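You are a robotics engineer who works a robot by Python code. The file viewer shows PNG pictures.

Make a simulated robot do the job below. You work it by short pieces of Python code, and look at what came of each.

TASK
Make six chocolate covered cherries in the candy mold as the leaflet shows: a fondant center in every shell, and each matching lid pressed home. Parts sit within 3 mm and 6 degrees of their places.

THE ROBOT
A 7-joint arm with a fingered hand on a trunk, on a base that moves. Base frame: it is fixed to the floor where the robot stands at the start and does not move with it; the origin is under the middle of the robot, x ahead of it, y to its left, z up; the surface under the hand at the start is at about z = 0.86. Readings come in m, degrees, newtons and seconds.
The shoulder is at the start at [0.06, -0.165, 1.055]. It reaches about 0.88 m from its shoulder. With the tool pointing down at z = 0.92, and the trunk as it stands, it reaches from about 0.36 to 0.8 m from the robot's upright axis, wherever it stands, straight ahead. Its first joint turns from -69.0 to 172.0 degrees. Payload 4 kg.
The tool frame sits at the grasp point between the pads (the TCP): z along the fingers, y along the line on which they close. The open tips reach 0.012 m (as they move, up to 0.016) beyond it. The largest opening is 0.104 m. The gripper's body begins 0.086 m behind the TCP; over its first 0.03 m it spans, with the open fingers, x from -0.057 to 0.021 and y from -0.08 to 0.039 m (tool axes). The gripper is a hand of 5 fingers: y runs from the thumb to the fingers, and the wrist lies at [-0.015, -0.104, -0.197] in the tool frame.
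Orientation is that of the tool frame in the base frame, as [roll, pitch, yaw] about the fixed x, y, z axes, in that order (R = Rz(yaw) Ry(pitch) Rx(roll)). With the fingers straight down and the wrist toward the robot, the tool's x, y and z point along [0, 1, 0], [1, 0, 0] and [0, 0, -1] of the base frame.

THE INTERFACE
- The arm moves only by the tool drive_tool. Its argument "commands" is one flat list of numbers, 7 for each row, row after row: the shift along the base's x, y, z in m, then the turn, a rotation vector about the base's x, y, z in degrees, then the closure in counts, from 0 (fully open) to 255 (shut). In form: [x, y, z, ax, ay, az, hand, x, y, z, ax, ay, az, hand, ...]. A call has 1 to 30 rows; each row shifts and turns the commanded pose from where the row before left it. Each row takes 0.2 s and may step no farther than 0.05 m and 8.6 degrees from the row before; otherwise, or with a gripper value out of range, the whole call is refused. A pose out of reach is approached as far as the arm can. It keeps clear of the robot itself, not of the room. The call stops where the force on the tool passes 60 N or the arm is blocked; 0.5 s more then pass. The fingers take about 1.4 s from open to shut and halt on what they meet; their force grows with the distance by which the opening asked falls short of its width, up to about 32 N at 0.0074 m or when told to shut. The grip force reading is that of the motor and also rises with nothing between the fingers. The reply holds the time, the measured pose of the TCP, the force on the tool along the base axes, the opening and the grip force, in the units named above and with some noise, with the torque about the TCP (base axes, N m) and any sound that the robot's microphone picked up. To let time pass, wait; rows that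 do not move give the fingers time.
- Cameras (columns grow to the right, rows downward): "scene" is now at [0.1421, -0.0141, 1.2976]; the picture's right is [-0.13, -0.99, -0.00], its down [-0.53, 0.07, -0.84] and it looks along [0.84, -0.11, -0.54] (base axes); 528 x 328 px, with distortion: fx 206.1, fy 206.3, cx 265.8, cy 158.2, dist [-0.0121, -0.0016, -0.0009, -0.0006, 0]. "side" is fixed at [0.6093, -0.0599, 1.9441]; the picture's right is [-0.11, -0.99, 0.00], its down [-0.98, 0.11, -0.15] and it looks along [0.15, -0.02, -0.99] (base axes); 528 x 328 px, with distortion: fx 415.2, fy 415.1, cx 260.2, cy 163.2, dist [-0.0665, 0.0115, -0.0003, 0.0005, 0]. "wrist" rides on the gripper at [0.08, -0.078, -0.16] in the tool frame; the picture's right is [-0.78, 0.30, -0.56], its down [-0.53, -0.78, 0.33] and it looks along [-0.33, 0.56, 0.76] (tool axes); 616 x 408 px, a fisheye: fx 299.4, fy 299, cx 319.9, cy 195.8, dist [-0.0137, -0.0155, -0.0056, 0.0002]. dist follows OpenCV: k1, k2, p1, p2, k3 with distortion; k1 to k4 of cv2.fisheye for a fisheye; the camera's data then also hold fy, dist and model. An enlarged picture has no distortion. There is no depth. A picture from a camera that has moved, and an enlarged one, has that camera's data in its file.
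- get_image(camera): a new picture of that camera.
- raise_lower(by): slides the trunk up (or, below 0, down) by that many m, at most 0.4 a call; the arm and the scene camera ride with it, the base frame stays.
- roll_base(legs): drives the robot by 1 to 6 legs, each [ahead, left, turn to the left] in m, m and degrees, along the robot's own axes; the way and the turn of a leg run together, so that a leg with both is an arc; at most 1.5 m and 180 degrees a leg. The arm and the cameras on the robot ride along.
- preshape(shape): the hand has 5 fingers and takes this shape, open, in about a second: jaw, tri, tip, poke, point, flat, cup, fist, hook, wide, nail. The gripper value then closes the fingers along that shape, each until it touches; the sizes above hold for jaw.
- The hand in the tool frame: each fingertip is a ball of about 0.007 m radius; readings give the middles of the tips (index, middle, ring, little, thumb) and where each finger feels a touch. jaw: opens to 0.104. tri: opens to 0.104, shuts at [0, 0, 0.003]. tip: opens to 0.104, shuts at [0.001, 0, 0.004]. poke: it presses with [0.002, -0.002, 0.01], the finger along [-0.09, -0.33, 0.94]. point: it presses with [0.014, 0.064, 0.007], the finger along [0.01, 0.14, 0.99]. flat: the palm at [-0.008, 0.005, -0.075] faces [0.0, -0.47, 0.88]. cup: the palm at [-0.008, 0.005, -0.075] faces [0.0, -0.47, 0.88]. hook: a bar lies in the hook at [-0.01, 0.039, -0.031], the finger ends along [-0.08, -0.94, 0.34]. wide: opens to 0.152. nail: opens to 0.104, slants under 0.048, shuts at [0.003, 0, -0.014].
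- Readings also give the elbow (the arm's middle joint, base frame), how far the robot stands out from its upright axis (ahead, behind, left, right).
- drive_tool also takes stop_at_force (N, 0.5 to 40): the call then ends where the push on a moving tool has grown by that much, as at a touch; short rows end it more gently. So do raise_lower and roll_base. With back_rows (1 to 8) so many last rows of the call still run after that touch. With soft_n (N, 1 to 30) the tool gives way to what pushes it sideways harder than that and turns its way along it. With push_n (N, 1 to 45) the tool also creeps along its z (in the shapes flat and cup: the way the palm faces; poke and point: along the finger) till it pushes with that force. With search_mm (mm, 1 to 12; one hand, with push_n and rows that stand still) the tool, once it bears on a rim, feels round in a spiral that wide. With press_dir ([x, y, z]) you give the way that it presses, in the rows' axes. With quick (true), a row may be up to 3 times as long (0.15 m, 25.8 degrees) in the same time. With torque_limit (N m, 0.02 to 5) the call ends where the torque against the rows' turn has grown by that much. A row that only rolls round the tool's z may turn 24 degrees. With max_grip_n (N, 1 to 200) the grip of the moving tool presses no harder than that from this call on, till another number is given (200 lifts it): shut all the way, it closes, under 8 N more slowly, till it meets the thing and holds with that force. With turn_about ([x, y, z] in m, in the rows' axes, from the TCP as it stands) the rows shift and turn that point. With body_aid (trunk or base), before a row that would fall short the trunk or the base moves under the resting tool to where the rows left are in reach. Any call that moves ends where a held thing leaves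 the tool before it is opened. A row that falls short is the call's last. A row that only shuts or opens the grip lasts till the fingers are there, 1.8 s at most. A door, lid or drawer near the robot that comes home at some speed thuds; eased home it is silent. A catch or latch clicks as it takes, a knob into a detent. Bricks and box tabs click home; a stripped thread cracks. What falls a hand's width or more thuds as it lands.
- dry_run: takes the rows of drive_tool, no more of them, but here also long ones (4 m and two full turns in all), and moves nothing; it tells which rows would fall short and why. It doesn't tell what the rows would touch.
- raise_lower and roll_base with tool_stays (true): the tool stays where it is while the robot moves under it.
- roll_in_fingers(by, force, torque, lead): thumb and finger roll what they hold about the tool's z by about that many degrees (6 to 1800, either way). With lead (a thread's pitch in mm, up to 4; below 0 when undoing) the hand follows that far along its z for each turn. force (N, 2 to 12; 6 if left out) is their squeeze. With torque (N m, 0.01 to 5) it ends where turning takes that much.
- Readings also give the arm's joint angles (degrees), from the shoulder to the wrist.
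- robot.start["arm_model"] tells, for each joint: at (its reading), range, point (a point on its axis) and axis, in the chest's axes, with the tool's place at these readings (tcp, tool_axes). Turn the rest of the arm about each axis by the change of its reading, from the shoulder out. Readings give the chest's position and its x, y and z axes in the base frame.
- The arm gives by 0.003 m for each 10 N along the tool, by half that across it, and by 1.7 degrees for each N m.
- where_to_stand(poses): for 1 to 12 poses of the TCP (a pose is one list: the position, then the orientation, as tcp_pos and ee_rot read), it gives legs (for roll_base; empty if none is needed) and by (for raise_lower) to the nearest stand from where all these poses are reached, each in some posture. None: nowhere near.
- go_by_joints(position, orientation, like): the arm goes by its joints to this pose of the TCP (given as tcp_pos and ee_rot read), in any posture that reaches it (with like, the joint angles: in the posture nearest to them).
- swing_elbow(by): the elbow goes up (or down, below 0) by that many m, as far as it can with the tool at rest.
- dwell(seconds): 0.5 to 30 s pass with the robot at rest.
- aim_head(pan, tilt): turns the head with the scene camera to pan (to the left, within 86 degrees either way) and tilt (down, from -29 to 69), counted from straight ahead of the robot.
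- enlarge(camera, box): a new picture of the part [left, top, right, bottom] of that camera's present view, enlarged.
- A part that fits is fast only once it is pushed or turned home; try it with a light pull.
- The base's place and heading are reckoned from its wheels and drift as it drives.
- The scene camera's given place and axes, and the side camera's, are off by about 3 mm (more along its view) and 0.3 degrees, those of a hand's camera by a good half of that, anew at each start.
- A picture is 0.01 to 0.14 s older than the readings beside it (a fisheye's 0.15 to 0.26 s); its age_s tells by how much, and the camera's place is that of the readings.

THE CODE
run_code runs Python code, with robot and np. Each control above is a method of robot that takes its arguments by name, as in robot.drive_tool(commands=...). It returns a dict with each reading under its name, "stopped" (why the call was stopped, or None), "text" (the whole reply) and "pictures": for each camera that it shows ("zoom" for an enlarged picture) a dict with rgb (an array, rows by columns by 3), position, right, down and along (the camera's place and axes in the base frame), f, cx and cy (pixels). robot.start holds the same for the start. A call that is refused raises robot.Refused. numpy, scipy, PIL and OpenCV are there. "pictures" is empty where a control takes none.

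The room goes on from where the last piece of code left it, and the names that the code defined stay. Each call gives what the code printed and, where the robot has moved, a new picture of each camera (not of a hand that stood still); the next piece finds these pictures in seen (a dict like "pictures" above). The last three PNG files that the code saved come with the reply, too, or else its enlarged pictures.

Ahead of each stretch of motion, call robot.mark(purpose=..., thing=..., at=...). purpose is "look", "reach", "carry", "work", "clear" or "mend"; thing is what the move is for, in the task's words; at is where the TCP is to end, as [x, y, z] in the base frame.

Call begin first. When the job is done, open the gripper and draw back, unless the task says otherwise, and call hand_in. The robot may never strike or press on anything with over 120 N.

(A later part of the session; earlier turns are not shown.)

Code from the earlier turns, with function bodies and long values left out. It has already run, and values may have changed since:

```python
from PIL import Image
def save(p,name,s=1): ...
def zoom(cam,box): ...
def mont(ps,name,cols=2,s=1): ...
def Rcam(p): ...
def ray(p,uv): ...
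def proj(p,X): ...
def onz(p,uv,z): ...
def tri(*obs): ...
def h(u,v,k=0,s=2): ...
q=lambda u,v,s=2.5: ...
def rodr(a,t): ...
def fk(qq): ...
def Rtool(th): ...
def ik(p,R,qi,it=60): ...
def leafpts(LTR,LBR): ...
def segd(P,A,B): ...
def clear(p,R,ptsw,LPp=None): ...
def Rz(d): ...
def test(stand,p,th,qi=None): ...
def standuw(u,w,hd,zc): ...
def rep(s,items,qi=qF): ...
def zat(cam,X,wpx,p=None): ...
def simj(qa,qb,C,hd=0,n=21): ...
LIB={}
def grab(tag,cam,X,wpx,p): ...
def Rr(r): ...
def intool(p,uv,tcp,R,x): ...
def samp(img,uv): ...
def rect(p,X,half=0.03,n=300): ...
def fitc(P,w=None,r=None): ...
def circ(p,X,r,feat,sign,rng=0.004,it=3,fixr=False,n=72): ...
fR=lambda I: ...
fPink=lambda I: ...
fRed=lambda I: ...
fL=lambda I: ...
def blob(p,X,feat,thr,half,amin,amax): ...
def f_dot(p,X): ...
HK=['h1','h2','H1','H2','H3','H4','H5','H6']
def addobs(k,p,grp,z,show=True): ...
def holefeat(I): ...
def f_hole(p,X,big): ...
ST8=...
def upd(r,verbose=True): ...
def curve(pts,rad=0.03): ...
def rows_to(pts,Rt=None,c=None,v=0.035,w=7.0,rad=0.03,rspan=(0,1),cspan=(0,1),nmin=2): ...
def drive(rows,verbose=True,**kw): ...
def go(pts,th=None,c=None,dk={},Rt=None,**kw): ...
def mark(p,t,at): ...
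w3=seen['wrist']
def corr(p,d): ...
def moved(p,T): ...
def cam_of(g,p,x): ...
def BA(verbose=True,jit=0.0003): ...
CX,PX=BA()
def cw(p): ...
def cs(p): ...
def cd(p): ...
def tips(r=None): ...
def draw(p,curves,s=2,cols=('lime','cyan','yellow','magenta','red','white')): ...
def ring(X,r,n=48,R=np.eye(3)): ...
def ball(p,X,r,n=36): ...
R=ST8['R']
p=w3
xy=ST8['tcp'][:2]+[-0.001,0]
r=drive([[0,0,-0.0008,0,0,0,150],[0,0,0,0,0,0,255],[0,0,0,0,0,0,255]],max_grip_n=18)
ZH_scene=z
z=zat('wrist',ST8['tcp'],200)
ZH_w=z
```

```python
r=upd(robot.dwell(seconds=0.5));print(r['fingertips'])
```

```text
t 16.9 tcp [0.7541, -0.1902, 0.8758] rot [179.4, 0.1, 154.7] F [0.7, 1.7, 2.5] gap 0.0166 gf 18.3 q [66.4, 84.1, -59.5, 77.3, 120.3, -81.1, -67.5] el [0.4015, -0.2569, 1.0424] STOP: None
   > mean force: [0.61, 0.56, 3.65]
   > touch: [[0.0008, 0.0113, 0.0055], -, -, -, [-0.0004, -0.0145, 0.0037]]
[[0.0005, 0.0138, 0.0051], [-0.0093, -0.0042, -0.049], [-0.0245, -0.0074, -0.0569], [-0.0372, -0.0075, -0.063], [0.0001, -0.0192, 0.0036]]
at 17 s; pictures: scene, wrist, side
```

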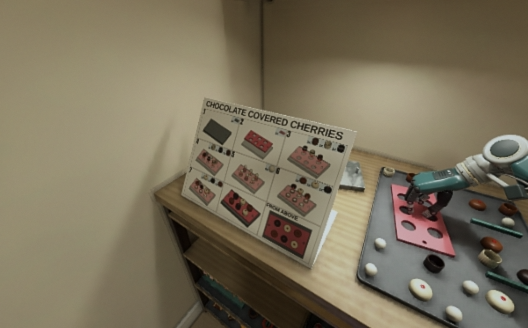

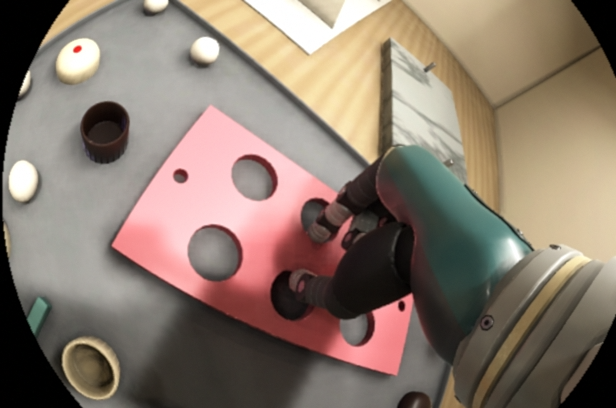

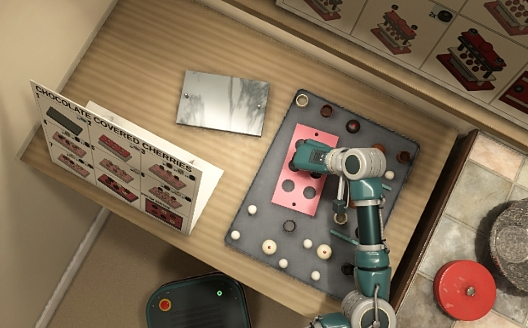

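```python
mark('carry','candy mold',[0.95,0.0,0.90])
r=go([ST8['tcp']+[0,0,0.055]],th=64.7,v=0.012);print(r['fingertips'],r['ft_torque'])
z=zat('scene',ST8['tcp'],130);save(z,'a.png',2);ZH_scene=z
```

```text
t 18.2 tcp [0.7526, -0.1916, 0.8946] rot [179.7, 0.1, 154.6] F [-0.2, 0.2, 0.0] gap 0.0001 gf 5.4 q [67.9, 83.9, -57.8, 77.2, 119.2, -83.8, -65.6] el [0.4077, -0.2588, 1.0415] STOP: stopped in row 5: the held thing left the tool; the commanded pose is now the measured one
   > joints allow a turn about the tool's z of: [150.0, -50.0]
   > stopped in row 5: the held thing left the tool; the commanded pose is now the measured one
[[0.0019, 0.0066, 0.0043], [-0.0091, -0.0041, -0.0473], [-0.0243, -0.0071, -0.0559], [-0.0367, -0.0084, -0.0619], [0.0002, -0.009, 0.0029]] [-0.02, -0.04, -0.02]
at 18 s; pictures: scene, wrist, side, a.png
```

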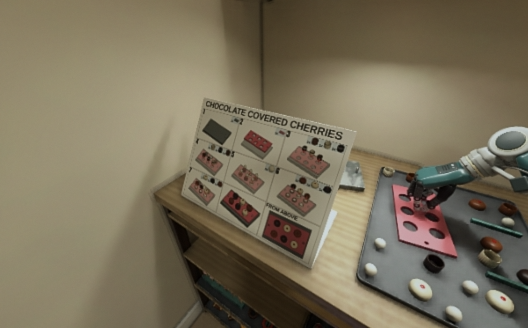

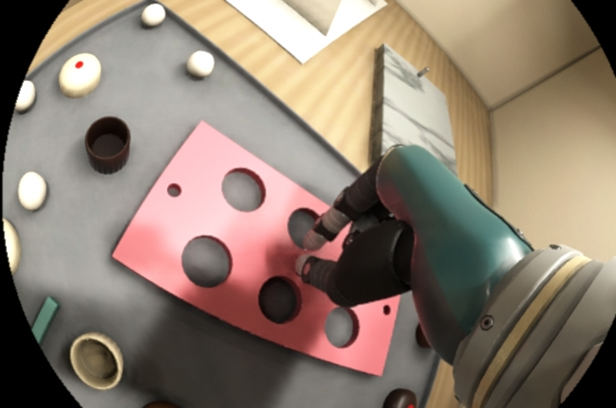

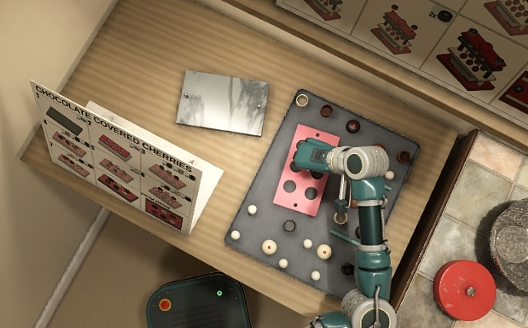

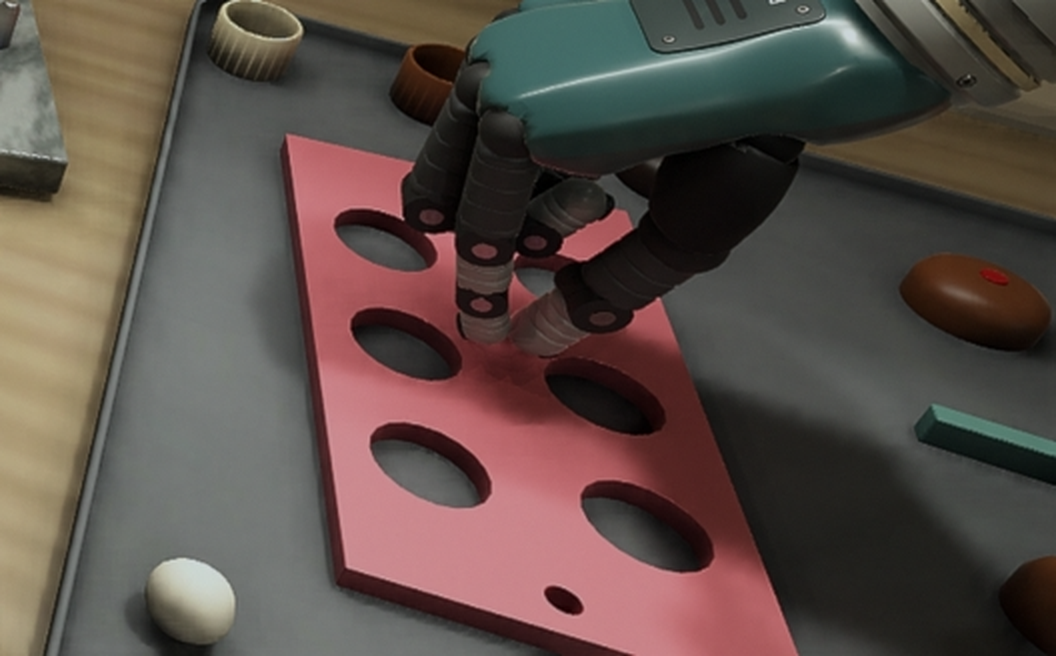

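```python
T=tips();c=(T[0]+T[4])/2
z=zat('scene',c,36);save(z,'a.png',2);ZH_scene=z
z=zat('wrist',c,80);save(z,'b.png',1.6);ZH_w=z
z=zat('wrist',PX['H5'],100);p=cw(z);o=f_hole(p,PX['H5'],True);print(o)
Image.fromarray(draw(p,[ring(o['X'],o['r'],72)]+[ring(o['X']-[0,0,d],o['r'],72) for d in(0.006,0.008,0.010)],1.6)).save('c.png')
```

```text
{'X': array([ 0.7127, -0.1462,  0.8689]), 'r': np.float64(0.016888299117830904), 'inl': 1.0, 'rms': 0.05051572619949214, 'uv': array([311.488 , 312.4191])}
at 18 s; pictures: a.png, b.png, c.png
```

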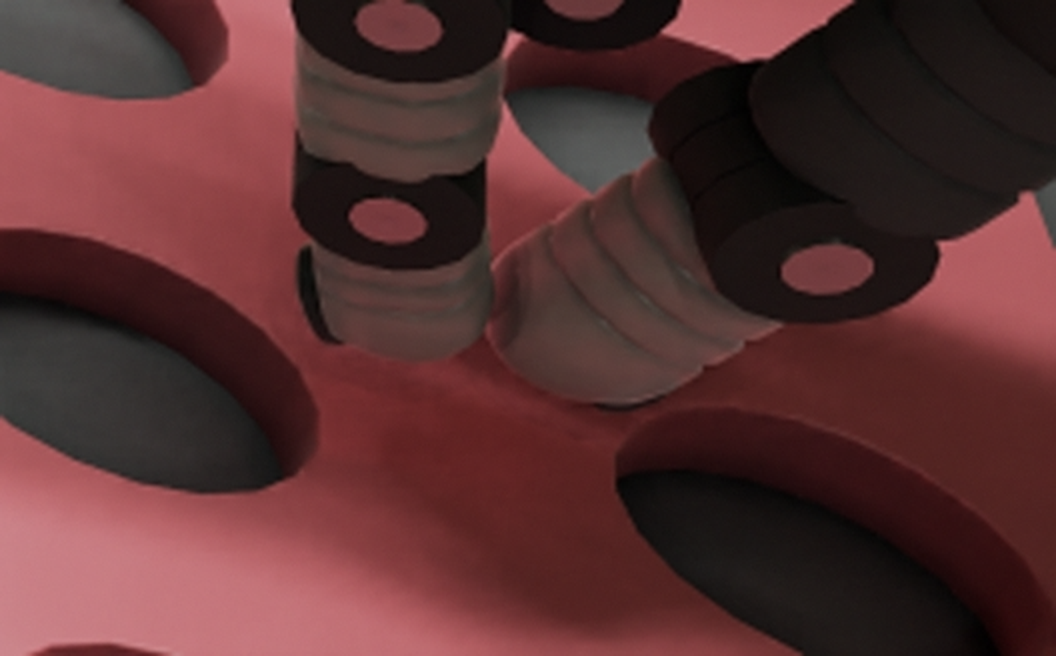

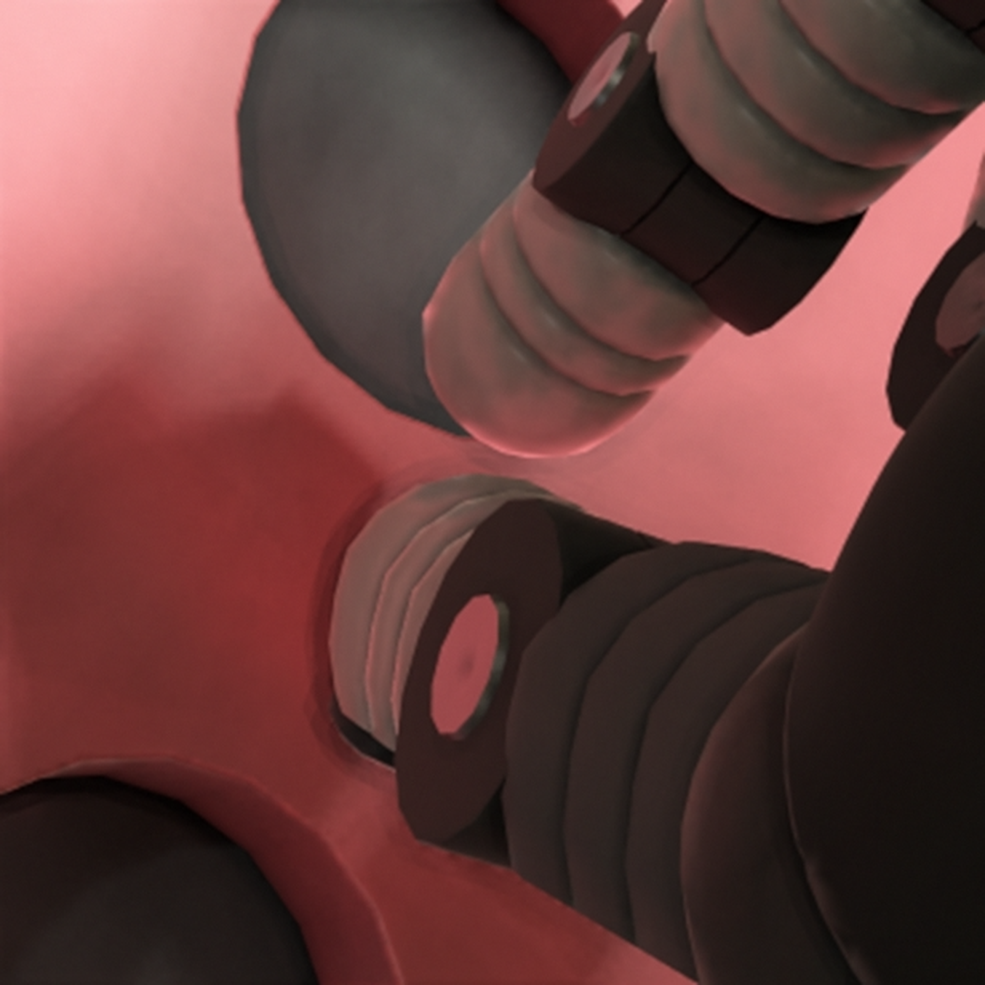

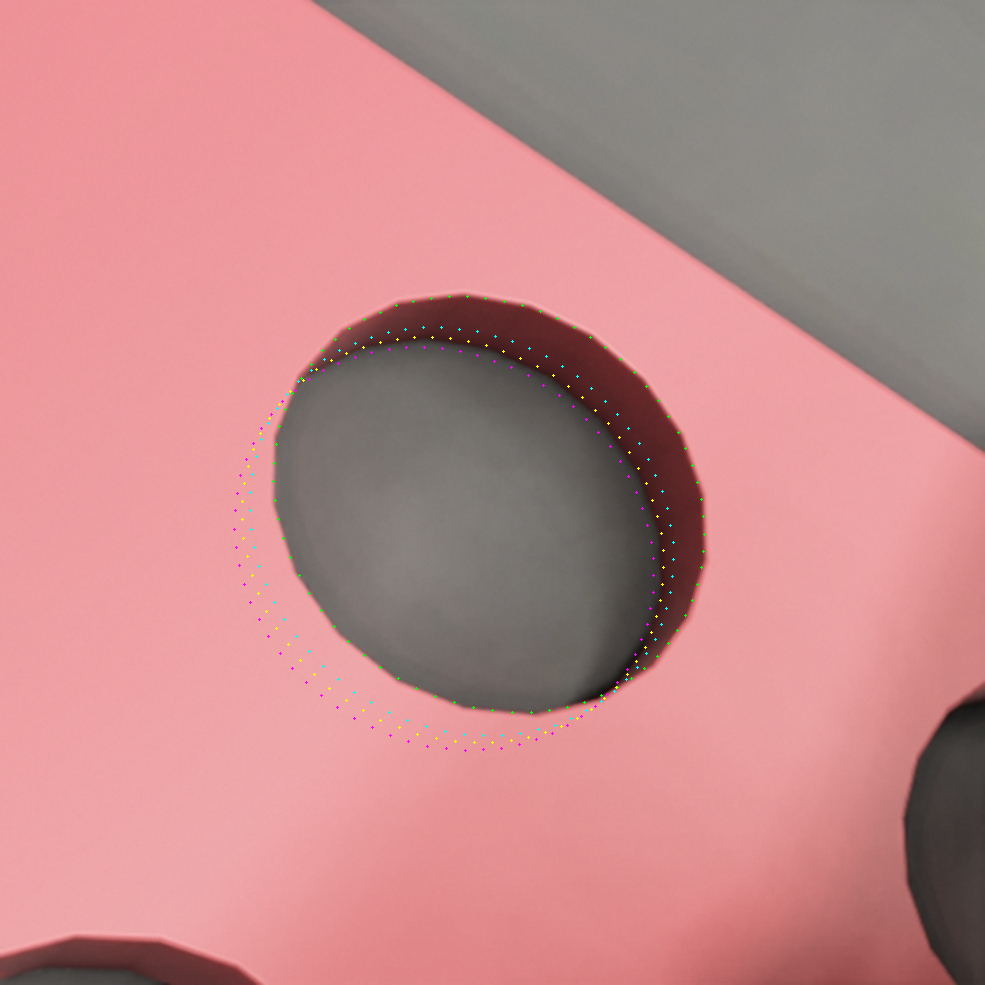

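```python
def mold_from(p,guess,keys):
    out={}
    for k in keys:
        z=cw(zat('wrist',guess[k],110,p));o=f_hole(z,guess[k],k[0]=='H')
        if o and o['inl']>0.55: out[k]=o['X'];print(k,o['X'],round(o['r']*1e3,2),round(o['inl'],2))
    return out
def rigid2(A,B):
    A=np.array(A)[:,:2];B=np.array(B)[:,:2];a0=A.mean(0);b0=B.mean(0);H_=(A-a0).T@(B-b0);an=np.arctan2(H_[0,1]-H_[1,0],H_[0,0]+H_[1,1])
    Rm=Rz(np.degrees(an))[:2,:2];t=b0-Rm@a0;return Rm,t,np.degrees(an),np.abs(A@Rm.T+t-B).max()
wp=robot.get_image(camera='wrist')['pictures']['wrist']
m=mold_from(wp,PX,['h2','H5','H6','H4','H2','h1'])
Rm,t,an,e=rigid2([PX[k] for k in m],list(m.values()));print(an,e)
M2={k:np.r_[Rm@PX[k][:2]+t,0.8689] for k in HK};mc=(M2['H3']+M2['H4'])/2;d=M2['H3']-M2['H4'];thm=np.degrees(np.arctan2(d[1],d[0]));print(mc,thm)
mark('mend','candy mold',[*mc[:2],0.87])
r=upd(robot.preshape(shape='nail'));ST8['c']=0;print(r['fingertips'])
r=go([[*(mc[:2]+[0.0001,0.0034]),0.886]],th=thm,c=165,nmin=5);print(r['fingertips'])
T=tips();c=(T[0]+T[4])/2
z=zat('scene',c,50);save(z,'a.png',2);ZH_scene=z
z=zat('wrist',c,150);save(z,'b.png',1.6);ZH_w=z
```

```text
h2 [ 0.663  -0.1552  0.8692] 4.82 1.0
H5 [ 0.7127 -0.1462  0.8689] 16.88 1.0
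H4 [ 0.7392 -0.2228  0.8689] 16.87 0.92
h1 [ 0.8399 -0.2375  0.8686] 4.85 1.0
0.28932153205553596 0.00012350677703554247
[ 0.7515 -0.1963  0.8689] 64.92843630865119
t 19.1 tcp [0.7525, -0.1915, 0.8948] rot [179.7, 0.1, 154.6] F [-0.5, 0.1, -0.5] gap 0.094 gf 0.1 q [67.9, 83.9, -57.8, 77.2, 119.2, -83.8, -65.6] el [0.4077, -0.2588, 1.0415] STOP: None
[[-0.0002, 0.0541, 0.0041], [-0.0088, -0.0034, -0.0477], [-0.0253, -0.0067, -0.0547], [-0.0358, -0.0086, -0.0618], [0.0001, -0.0563, 0.0026]]
t 20.8 tcp [0.7523, -0.1911, 0.8851] rot [179.9, 0.0, 154.9] F [-0.1, 0.5, -0.6] gap 0.04 gf 6.8 q [66.8, 84.1, -58.2, 77.3, 119.5, -82.8, -66.7] el [0.4029, -0.2574, 1.0435] STOP: None
   > joints allow a turn about the tool's z of: [150.0, -50.0]
[[0.0012, 0.0265, -0.0141], [-0.0087, -0.0038, -0.0481], [-0.0251, -0.0074, -0.0559], [-0.0361, -0.0075, -0.0629], [0.0011, -0.0288, -0.014]]
at 21 s; pictures: scene, wrist, side, a.png, b.png
```

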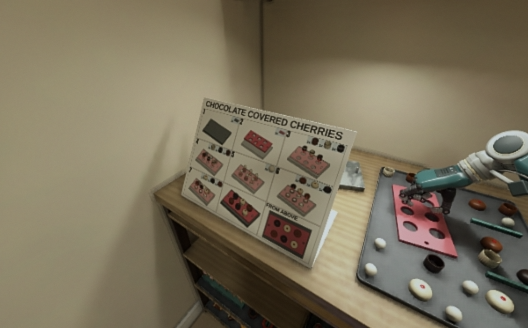

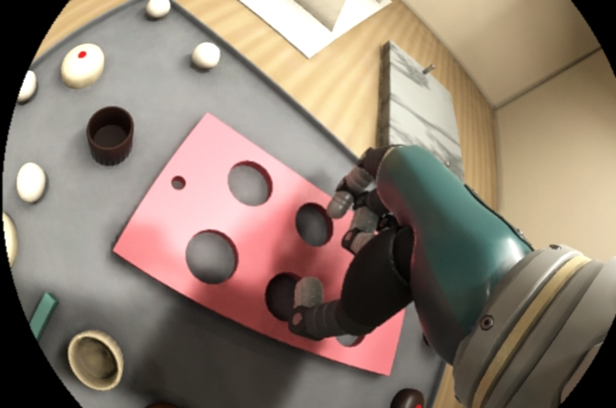

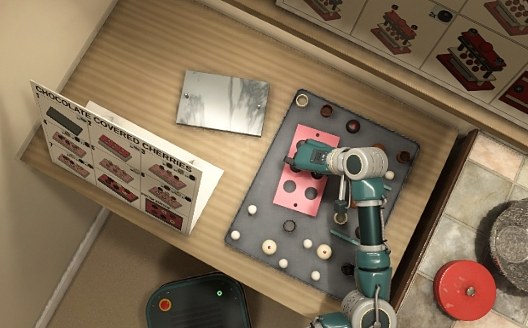

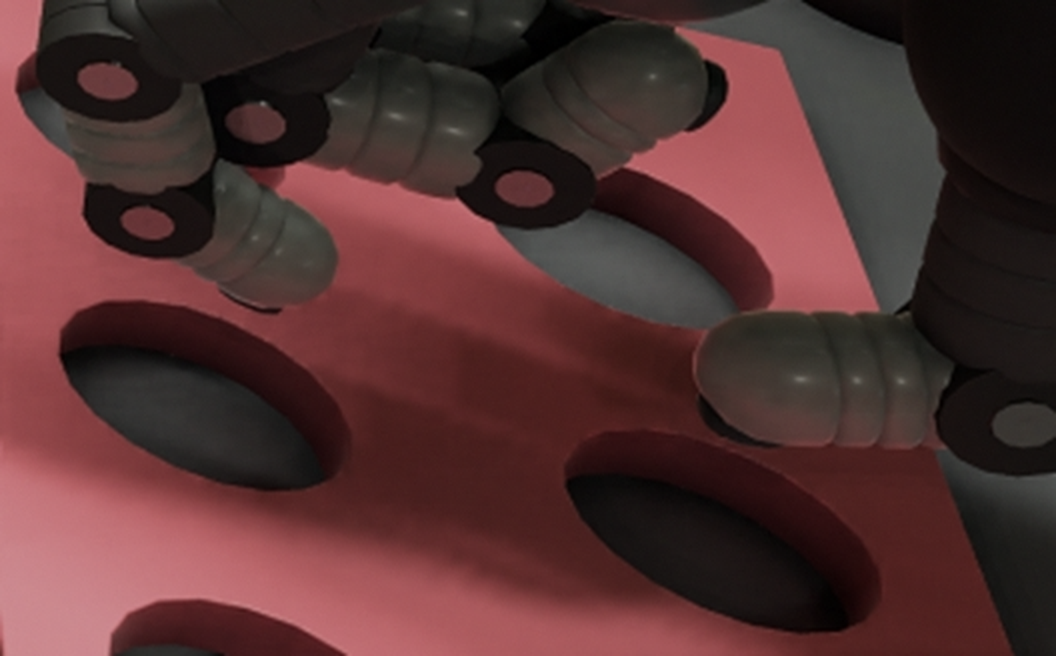

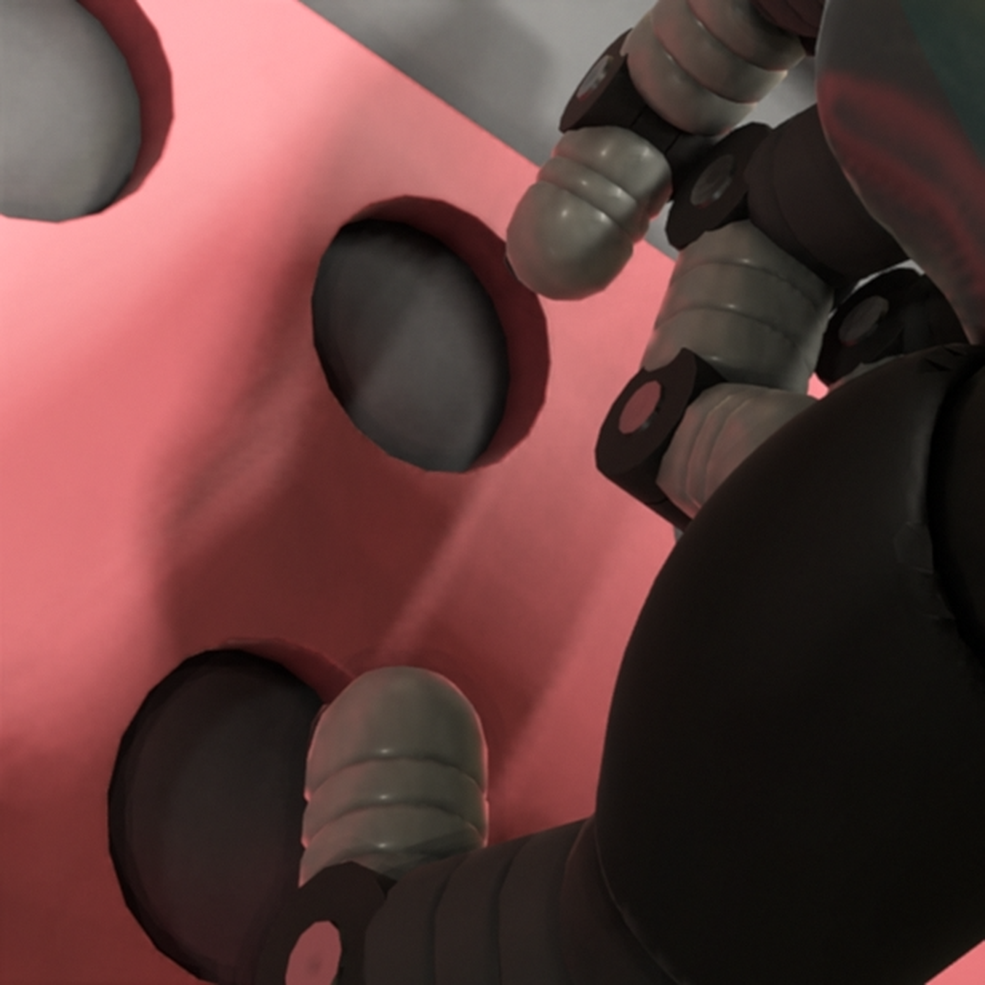

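```python
yt=np.array([np.cos(np.radians(thm)),np.sin(np.radians(thm))]);xt=np.array([-yt[1],yt[0]])
gp=mc[:2]+0.0228*yt+np.array([0.0001,0.0034])
mark('mend','candy mold',[*gp,0.876])
r=go([[*gp,0.898]],th=thm,c=60,nmin=4)
r=upd(robot.preshape(shape='tri'));ST8['c']=0;print(r['fingertips'])
r=go([[*gp,0.888]],th=thm,c=55,nmin=3);print(r['fingertips'])
T=tips();c=(T[0]+T[4])/2
z=zat('scene',c,70);save(z,'a.png',2);ZH_scene=z
z=zat('wrist',c,220);save(z,'b.png',1.6);ZH_w=z
```

```text
t 22.1 tcp [0.7604, -0.1729, 0.8994] rot [179.9, 0.0, 154.9] F [0.3, -0.5, 0.5] gap 0.0742 gf 0.0 q [68.5, 82.3, -57.1, 78.8, 117.7, -83.6, -62.7] el [0.4141, -0.2512, 1.0409] STOP: None
   > joints allow a turn about the tool's z of: [230.0, -50.0]
t 23.0 tcp [0.7605, -0.1729, 0.8996] rot [179.9, 0.0, 154.9] F [-0.7, -0.7, 0.3] gap 0.0965 gf 0.1 q [68.5, 82.2, -57.1, 78.8, 117.7, -83.6, -62.7] el [0.4141, -0.2512, 1.0409] STOP: None
[[0.0085, 0.0584, 0.0025], [-0.0085, 0.0538, 0.0041], [-0.0254, -0.0068, -0.0551], [-0.0372, -0.0097, -0.0622], [0.0004, -0.0595, 0.0021]]
t 24.0 tcp [0.7618, -0.1721, 0.8873] rot [179.9, 0.0, 154.9] F [-0.3, 0.7, -0.5] gap 0.0896 gf 0.0 q [67.1, 82.4, -57.5, 78.9, 118.1, -82.0, -63.6] el [0.4131, -0.2548, 1.0407] STOP: None
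   > joints allow a turn about the tool's z of: [150.0, -110.0]
[[0.009, 0.0489, 0.0034], [-0.0094, 0.049, 0.0042], [-0.0254, -0.0068, -0.0551], [-0.0372, -0.0097, -0.0622], [0.0008, -0.0513, 0.0028]]
at 24 s; pictures: scene, wrist, side, a.png, b.png
```

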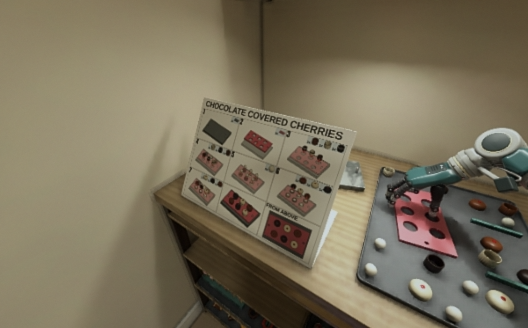

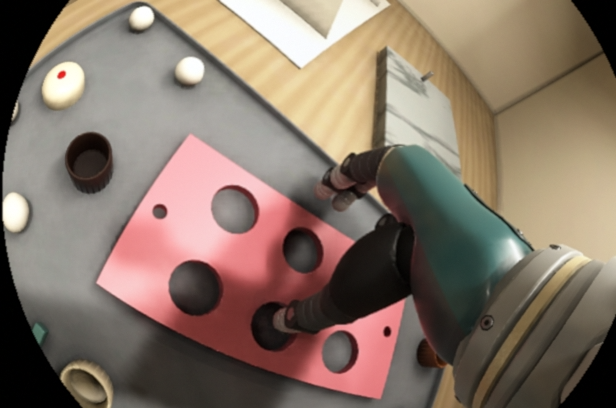

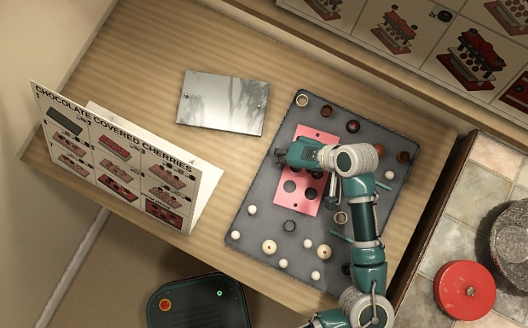

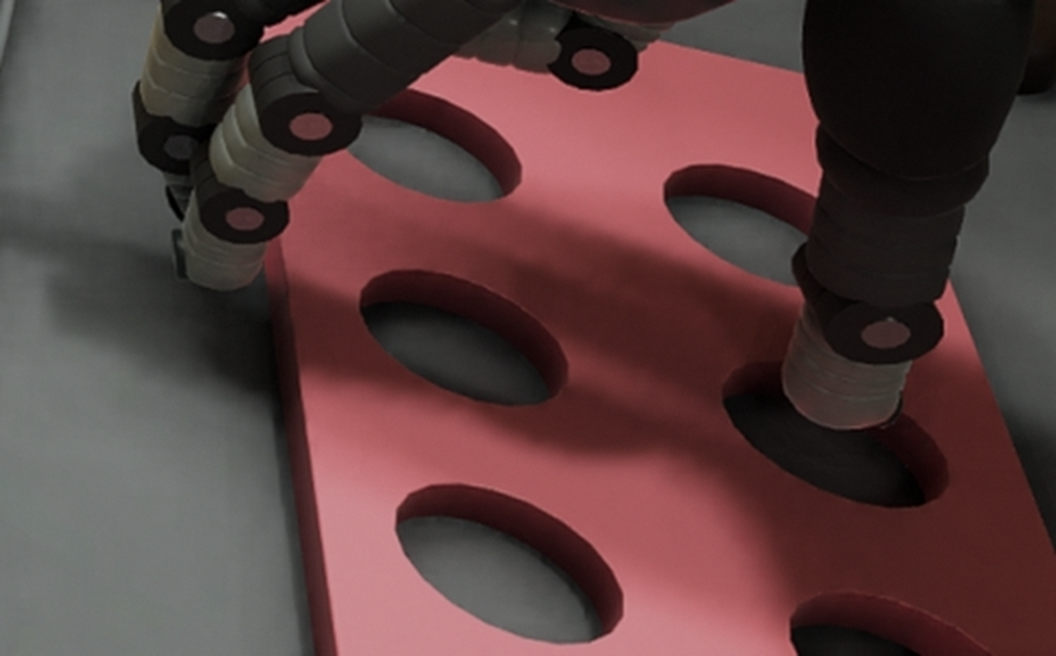

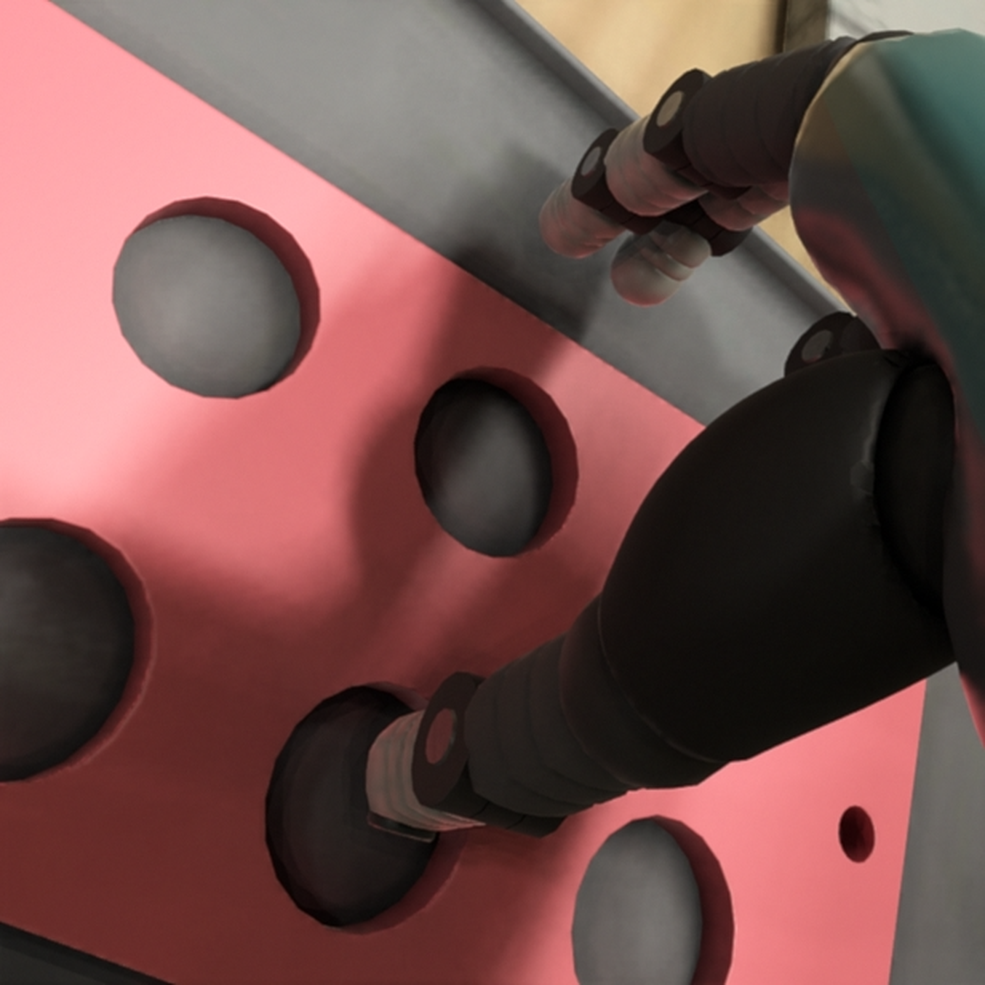

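```python
r=drive([[0,0,-0.003,0,0,0,62],[0,0,-0.003,0,0,0,68]]+[[0,0,-0.002,0,0,0,72]]*6,stop_at_force=3.0);print(r['fingertips'])
r=drive([[0,0,0,0,0,0,72]]*2+[[0,0,0,0,0,0,255]]*6,max_grip_n=8,push_n=4);print(r['fingertips'])
T=tips();c=(T[0]+T[4])/2
z=zat('scene',c,70);save(z,'a.png',2);ZH_scene=z
z=zat('wrist',c,220);save(z,'b.png',1.6);ZH_w=z
```

```text
t 26.4 tcp [0.7612, -0.1722, 0.8756] rot [179.8, 0.0, 154.9] F [-0.2, 0.2, 1.1] gap 0.0767 gf 0.1 q [65.6, 82.6, -57.9, 79.0, 118.6, -80.3, -64.7] el [0.4133, -0.2529, 1.0372] STOP: stopped in row 7: the force on the tool changed by as much as was asked; the commanded pose now lies on the row's line, as far along as the tool got
   > touch: [-, [-0.0124, 0.0446, 0.0116], -, -, -]
   > joints allow a turn about the tool's z of: [150.0, -110.0]
   > stopped in row 7: the force on the tool changed by as much as was asked; the commanded pose now lies on the row's line, as far along as the tool got
[[0.0089, 0.0443, 0.0035], [-0.0086, 0.0448, 0.0038], [-0.0254, -0.0068, -0.0551], [-0.0369, -0.0083, -0.0613], [0.0, -0.0458, 0.0035]]
t 28.7 tcp [0.7616, -0.172, 0.8743] rot [179.8, 0.0, 155.0] F [1.5, 1.0, 3.7] gap 0.0679 gf 7.9 q [65.5, 82.5, -57.9, 79.0, 118.6, -80.3, -64.7] el [0.4133, -0.2529, 1.0372] STOP: None
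   > mean force: [0.57, 0.62, 3.46]
   > touch: [[0.0088, 0.0317, 0.0048], [-0.0099, 0.0344, 0.0078], -, -, [0.0002, -0.0395, 0.003]]
   > joints allow a turn about the tool's z of: [150.0, -110.0]
[[0.0086, 0.037, 0.0038], [-0.0088, 0.037, 0.0041], [-0.0243, -0.0068, -0.0628], [-0.0356, -0.0075, -0.0684], [-0.0003, -0.0438, 0.0035]]
at 29 s; pictures: scene, wrist, side, a.png, b.png
```

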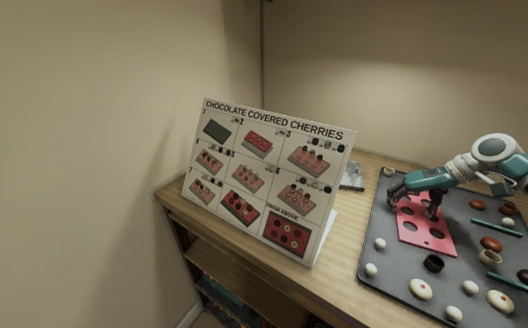

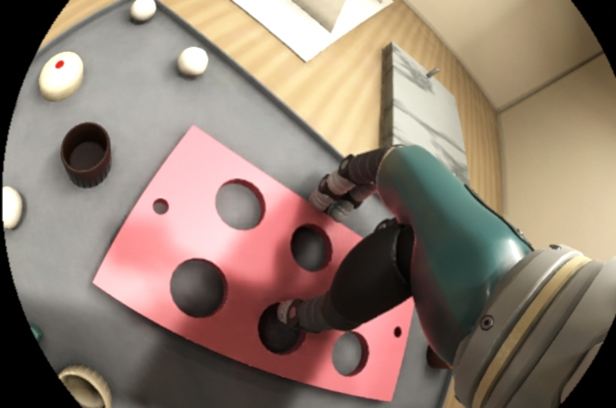

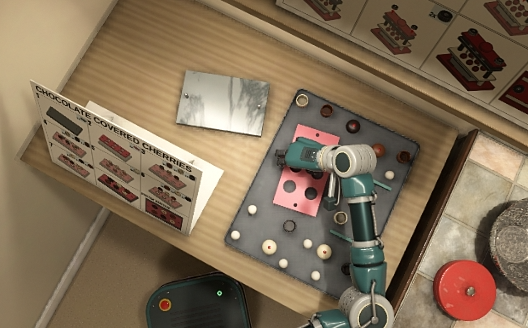

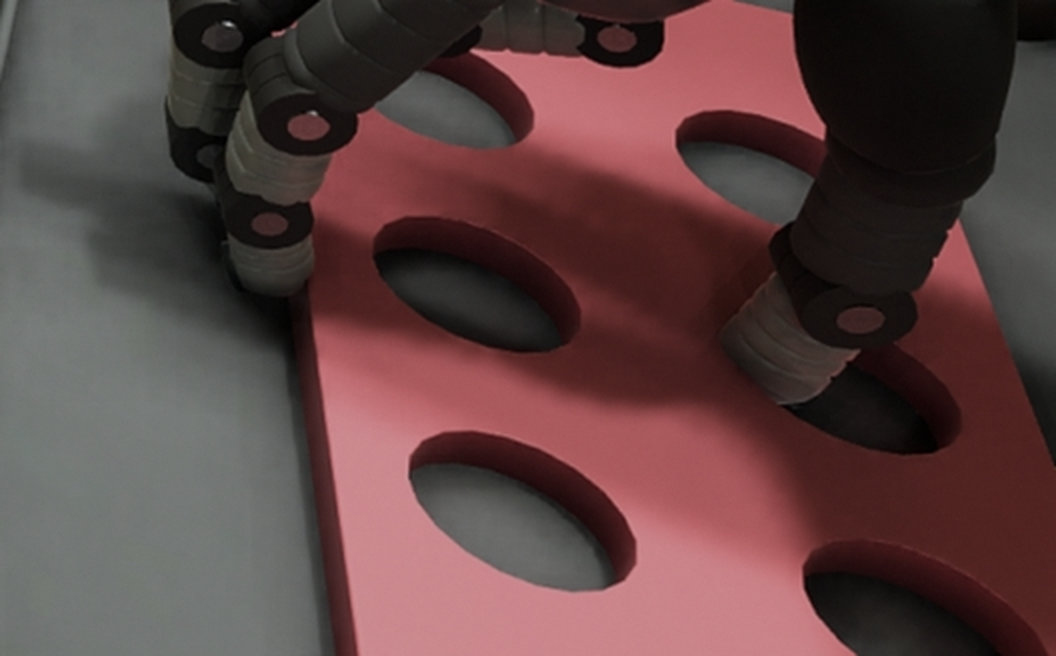

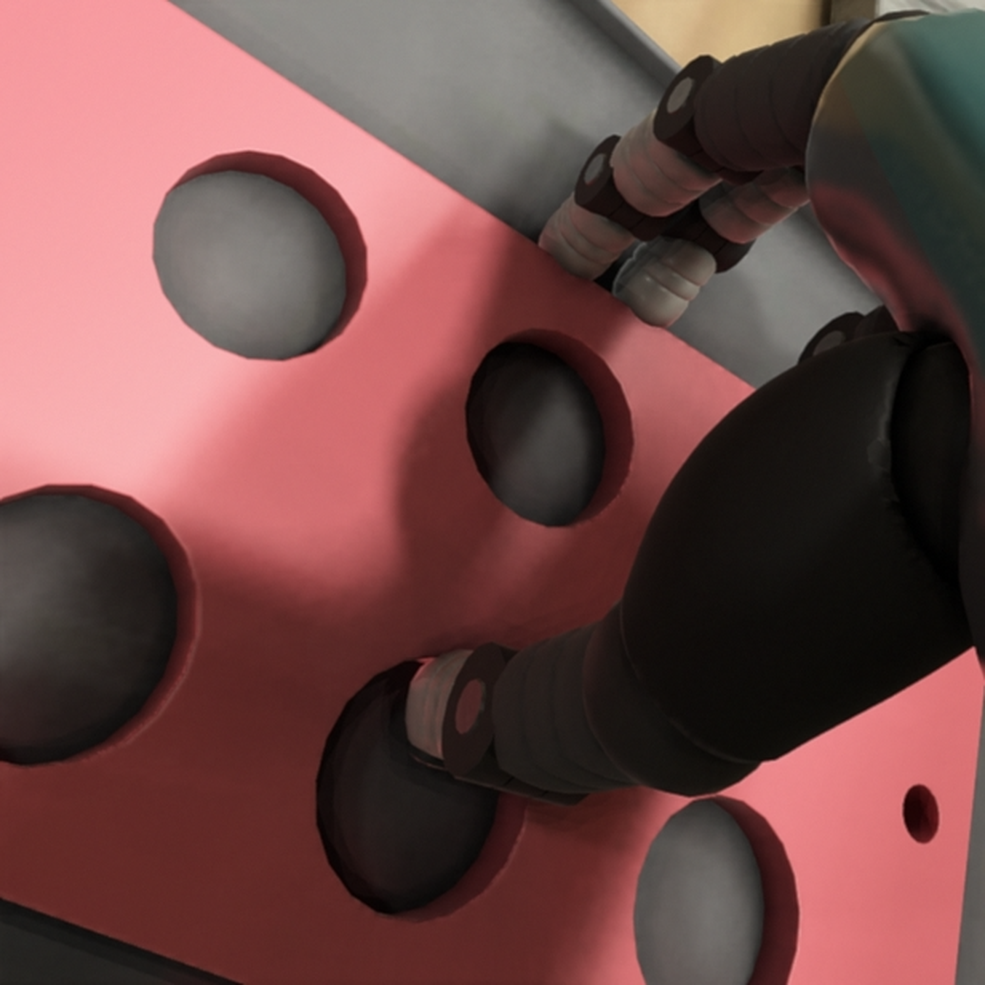

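```python
mark('carry','candy mold',[0.97,-0.005,0.90])
r=drive([[0,0,d,0,0,0,255] for d in (0.002,0.003,0.004,0.006,0.008,0.008,0.008,0.006,0.003)]);print(r['fingertips'],r['ft_torque'])
z=zat('scene',ST8['tcp'],130);save(z,'a.png',2);ZH_scene=z
```

```text
t 30.8 tcp [0.7617, -0.1719, 0.9223] rot [180.0, 0.1, 154.9] F [0.5, 0.1, -2.9] gap 0.0668 gf 8.0 q [70.2, 81.3, -54.3, 78.1, 116.1, -87.3, -60.6] el [0.4169, -0.2528, 1.0401] STOP: None
   > touch: [[0.0082, 0.0314, 0.0031], [-0.009, 0.0311, 0.0042], -, -, [0.0005, -0.0393, 0.003]]
   > joints allow a turn about the tool's z of: [140.0, -40.0]
[[0.0086, 0.037, 0.0038], [-0.0088, 0.0363, 0.0036], [-0.0252, -0.0037, -0.0663], [-0.0377, -0.0061, -0.0704], [0.0001, -0.0456, 0.0028]] [0.07, -0.06, 0.02]
at 31 s; pictures: scene, wrist, side, a.png
```

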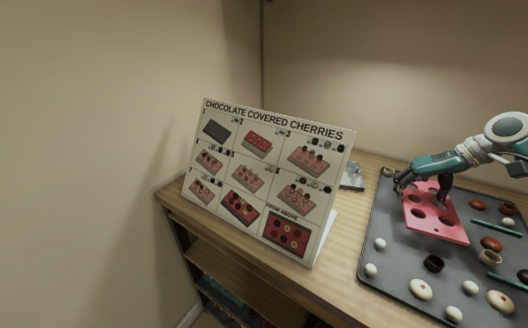

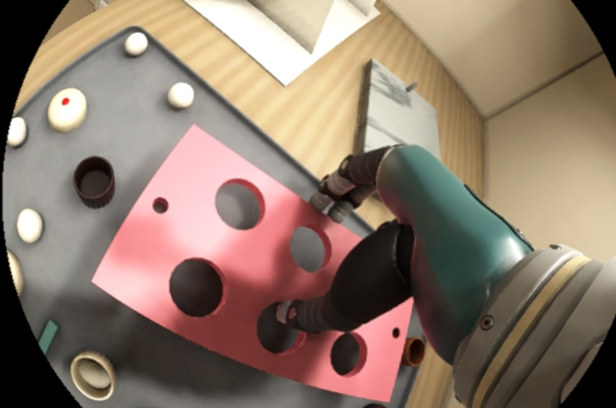

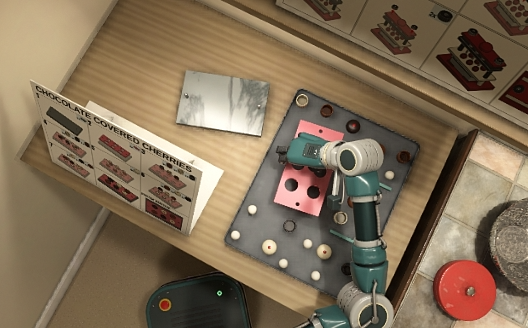

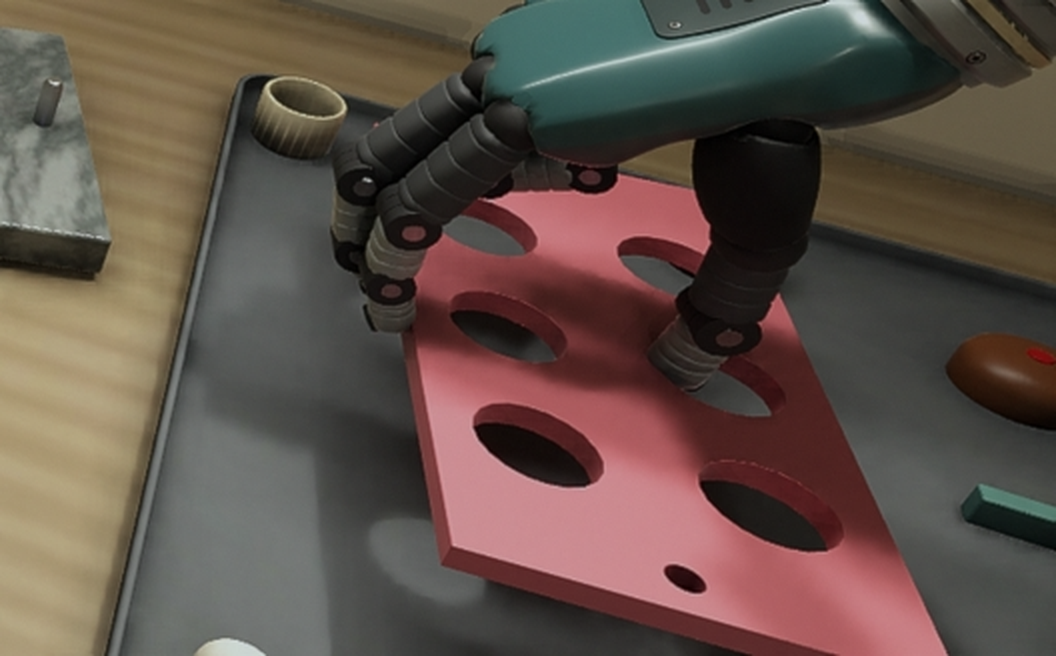

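```python
c0=np.mean([PX[k] for k in HK],0);ax=PX['h1']-PX['h2'];ax[2]=0;ax/=np.linalg.norm(ax);ay=np.cross([0,0,1],ax)
for k in HK: print(k,(PX[k]-c0)@ax,(PX[k]-c0)@ay)
wp=seen['wrist'];bp=seen['scene'];ap=seen['side']
PL=np.array([0.978,0.092,0.897]);PR=np.array([0.927,-0.094,0.897])
pz=[cw(zat('wrist',PL-[0,0,.01],50,wp)),cs(zat('scene',PR-[0,0,.01],30,bp)),cd(zat('side',PL-[0,0,.01],40,ap)),cd(zat('side',PR-[0,0,.01],40,ap))]
mont([pz[0]],'a.png',1,1.5);mont(pz[1:],'b.png',2,1.5)
ps0=[cam_of('scene0',LIB[(k+'_0','scene')],CX) for k in('pinL','pinR')]
mont([p['rgb'][110:210,214:314] for p in ps0],'c.png',2,6)
```

```text
h1 0.09765035975717987 -1.8112957260487642e-05
h2 -0.09760699382930267 -1.8112957260481964e-05
H1 0.056357263197928116 0.02918147782144165
H2 0.056370756140146645 -0.029141042425865005
H3 4.283582337410088e-05 0.02914394881720421
H4 -6.666147383452116e-05 -0.029139126483003902
H5 -0.05636637019452648 0.029122248346951148
H6 -0.05638118942096497 -0.029131280162207087
at 31 s; pictures: a.png, b.png, c.png
```

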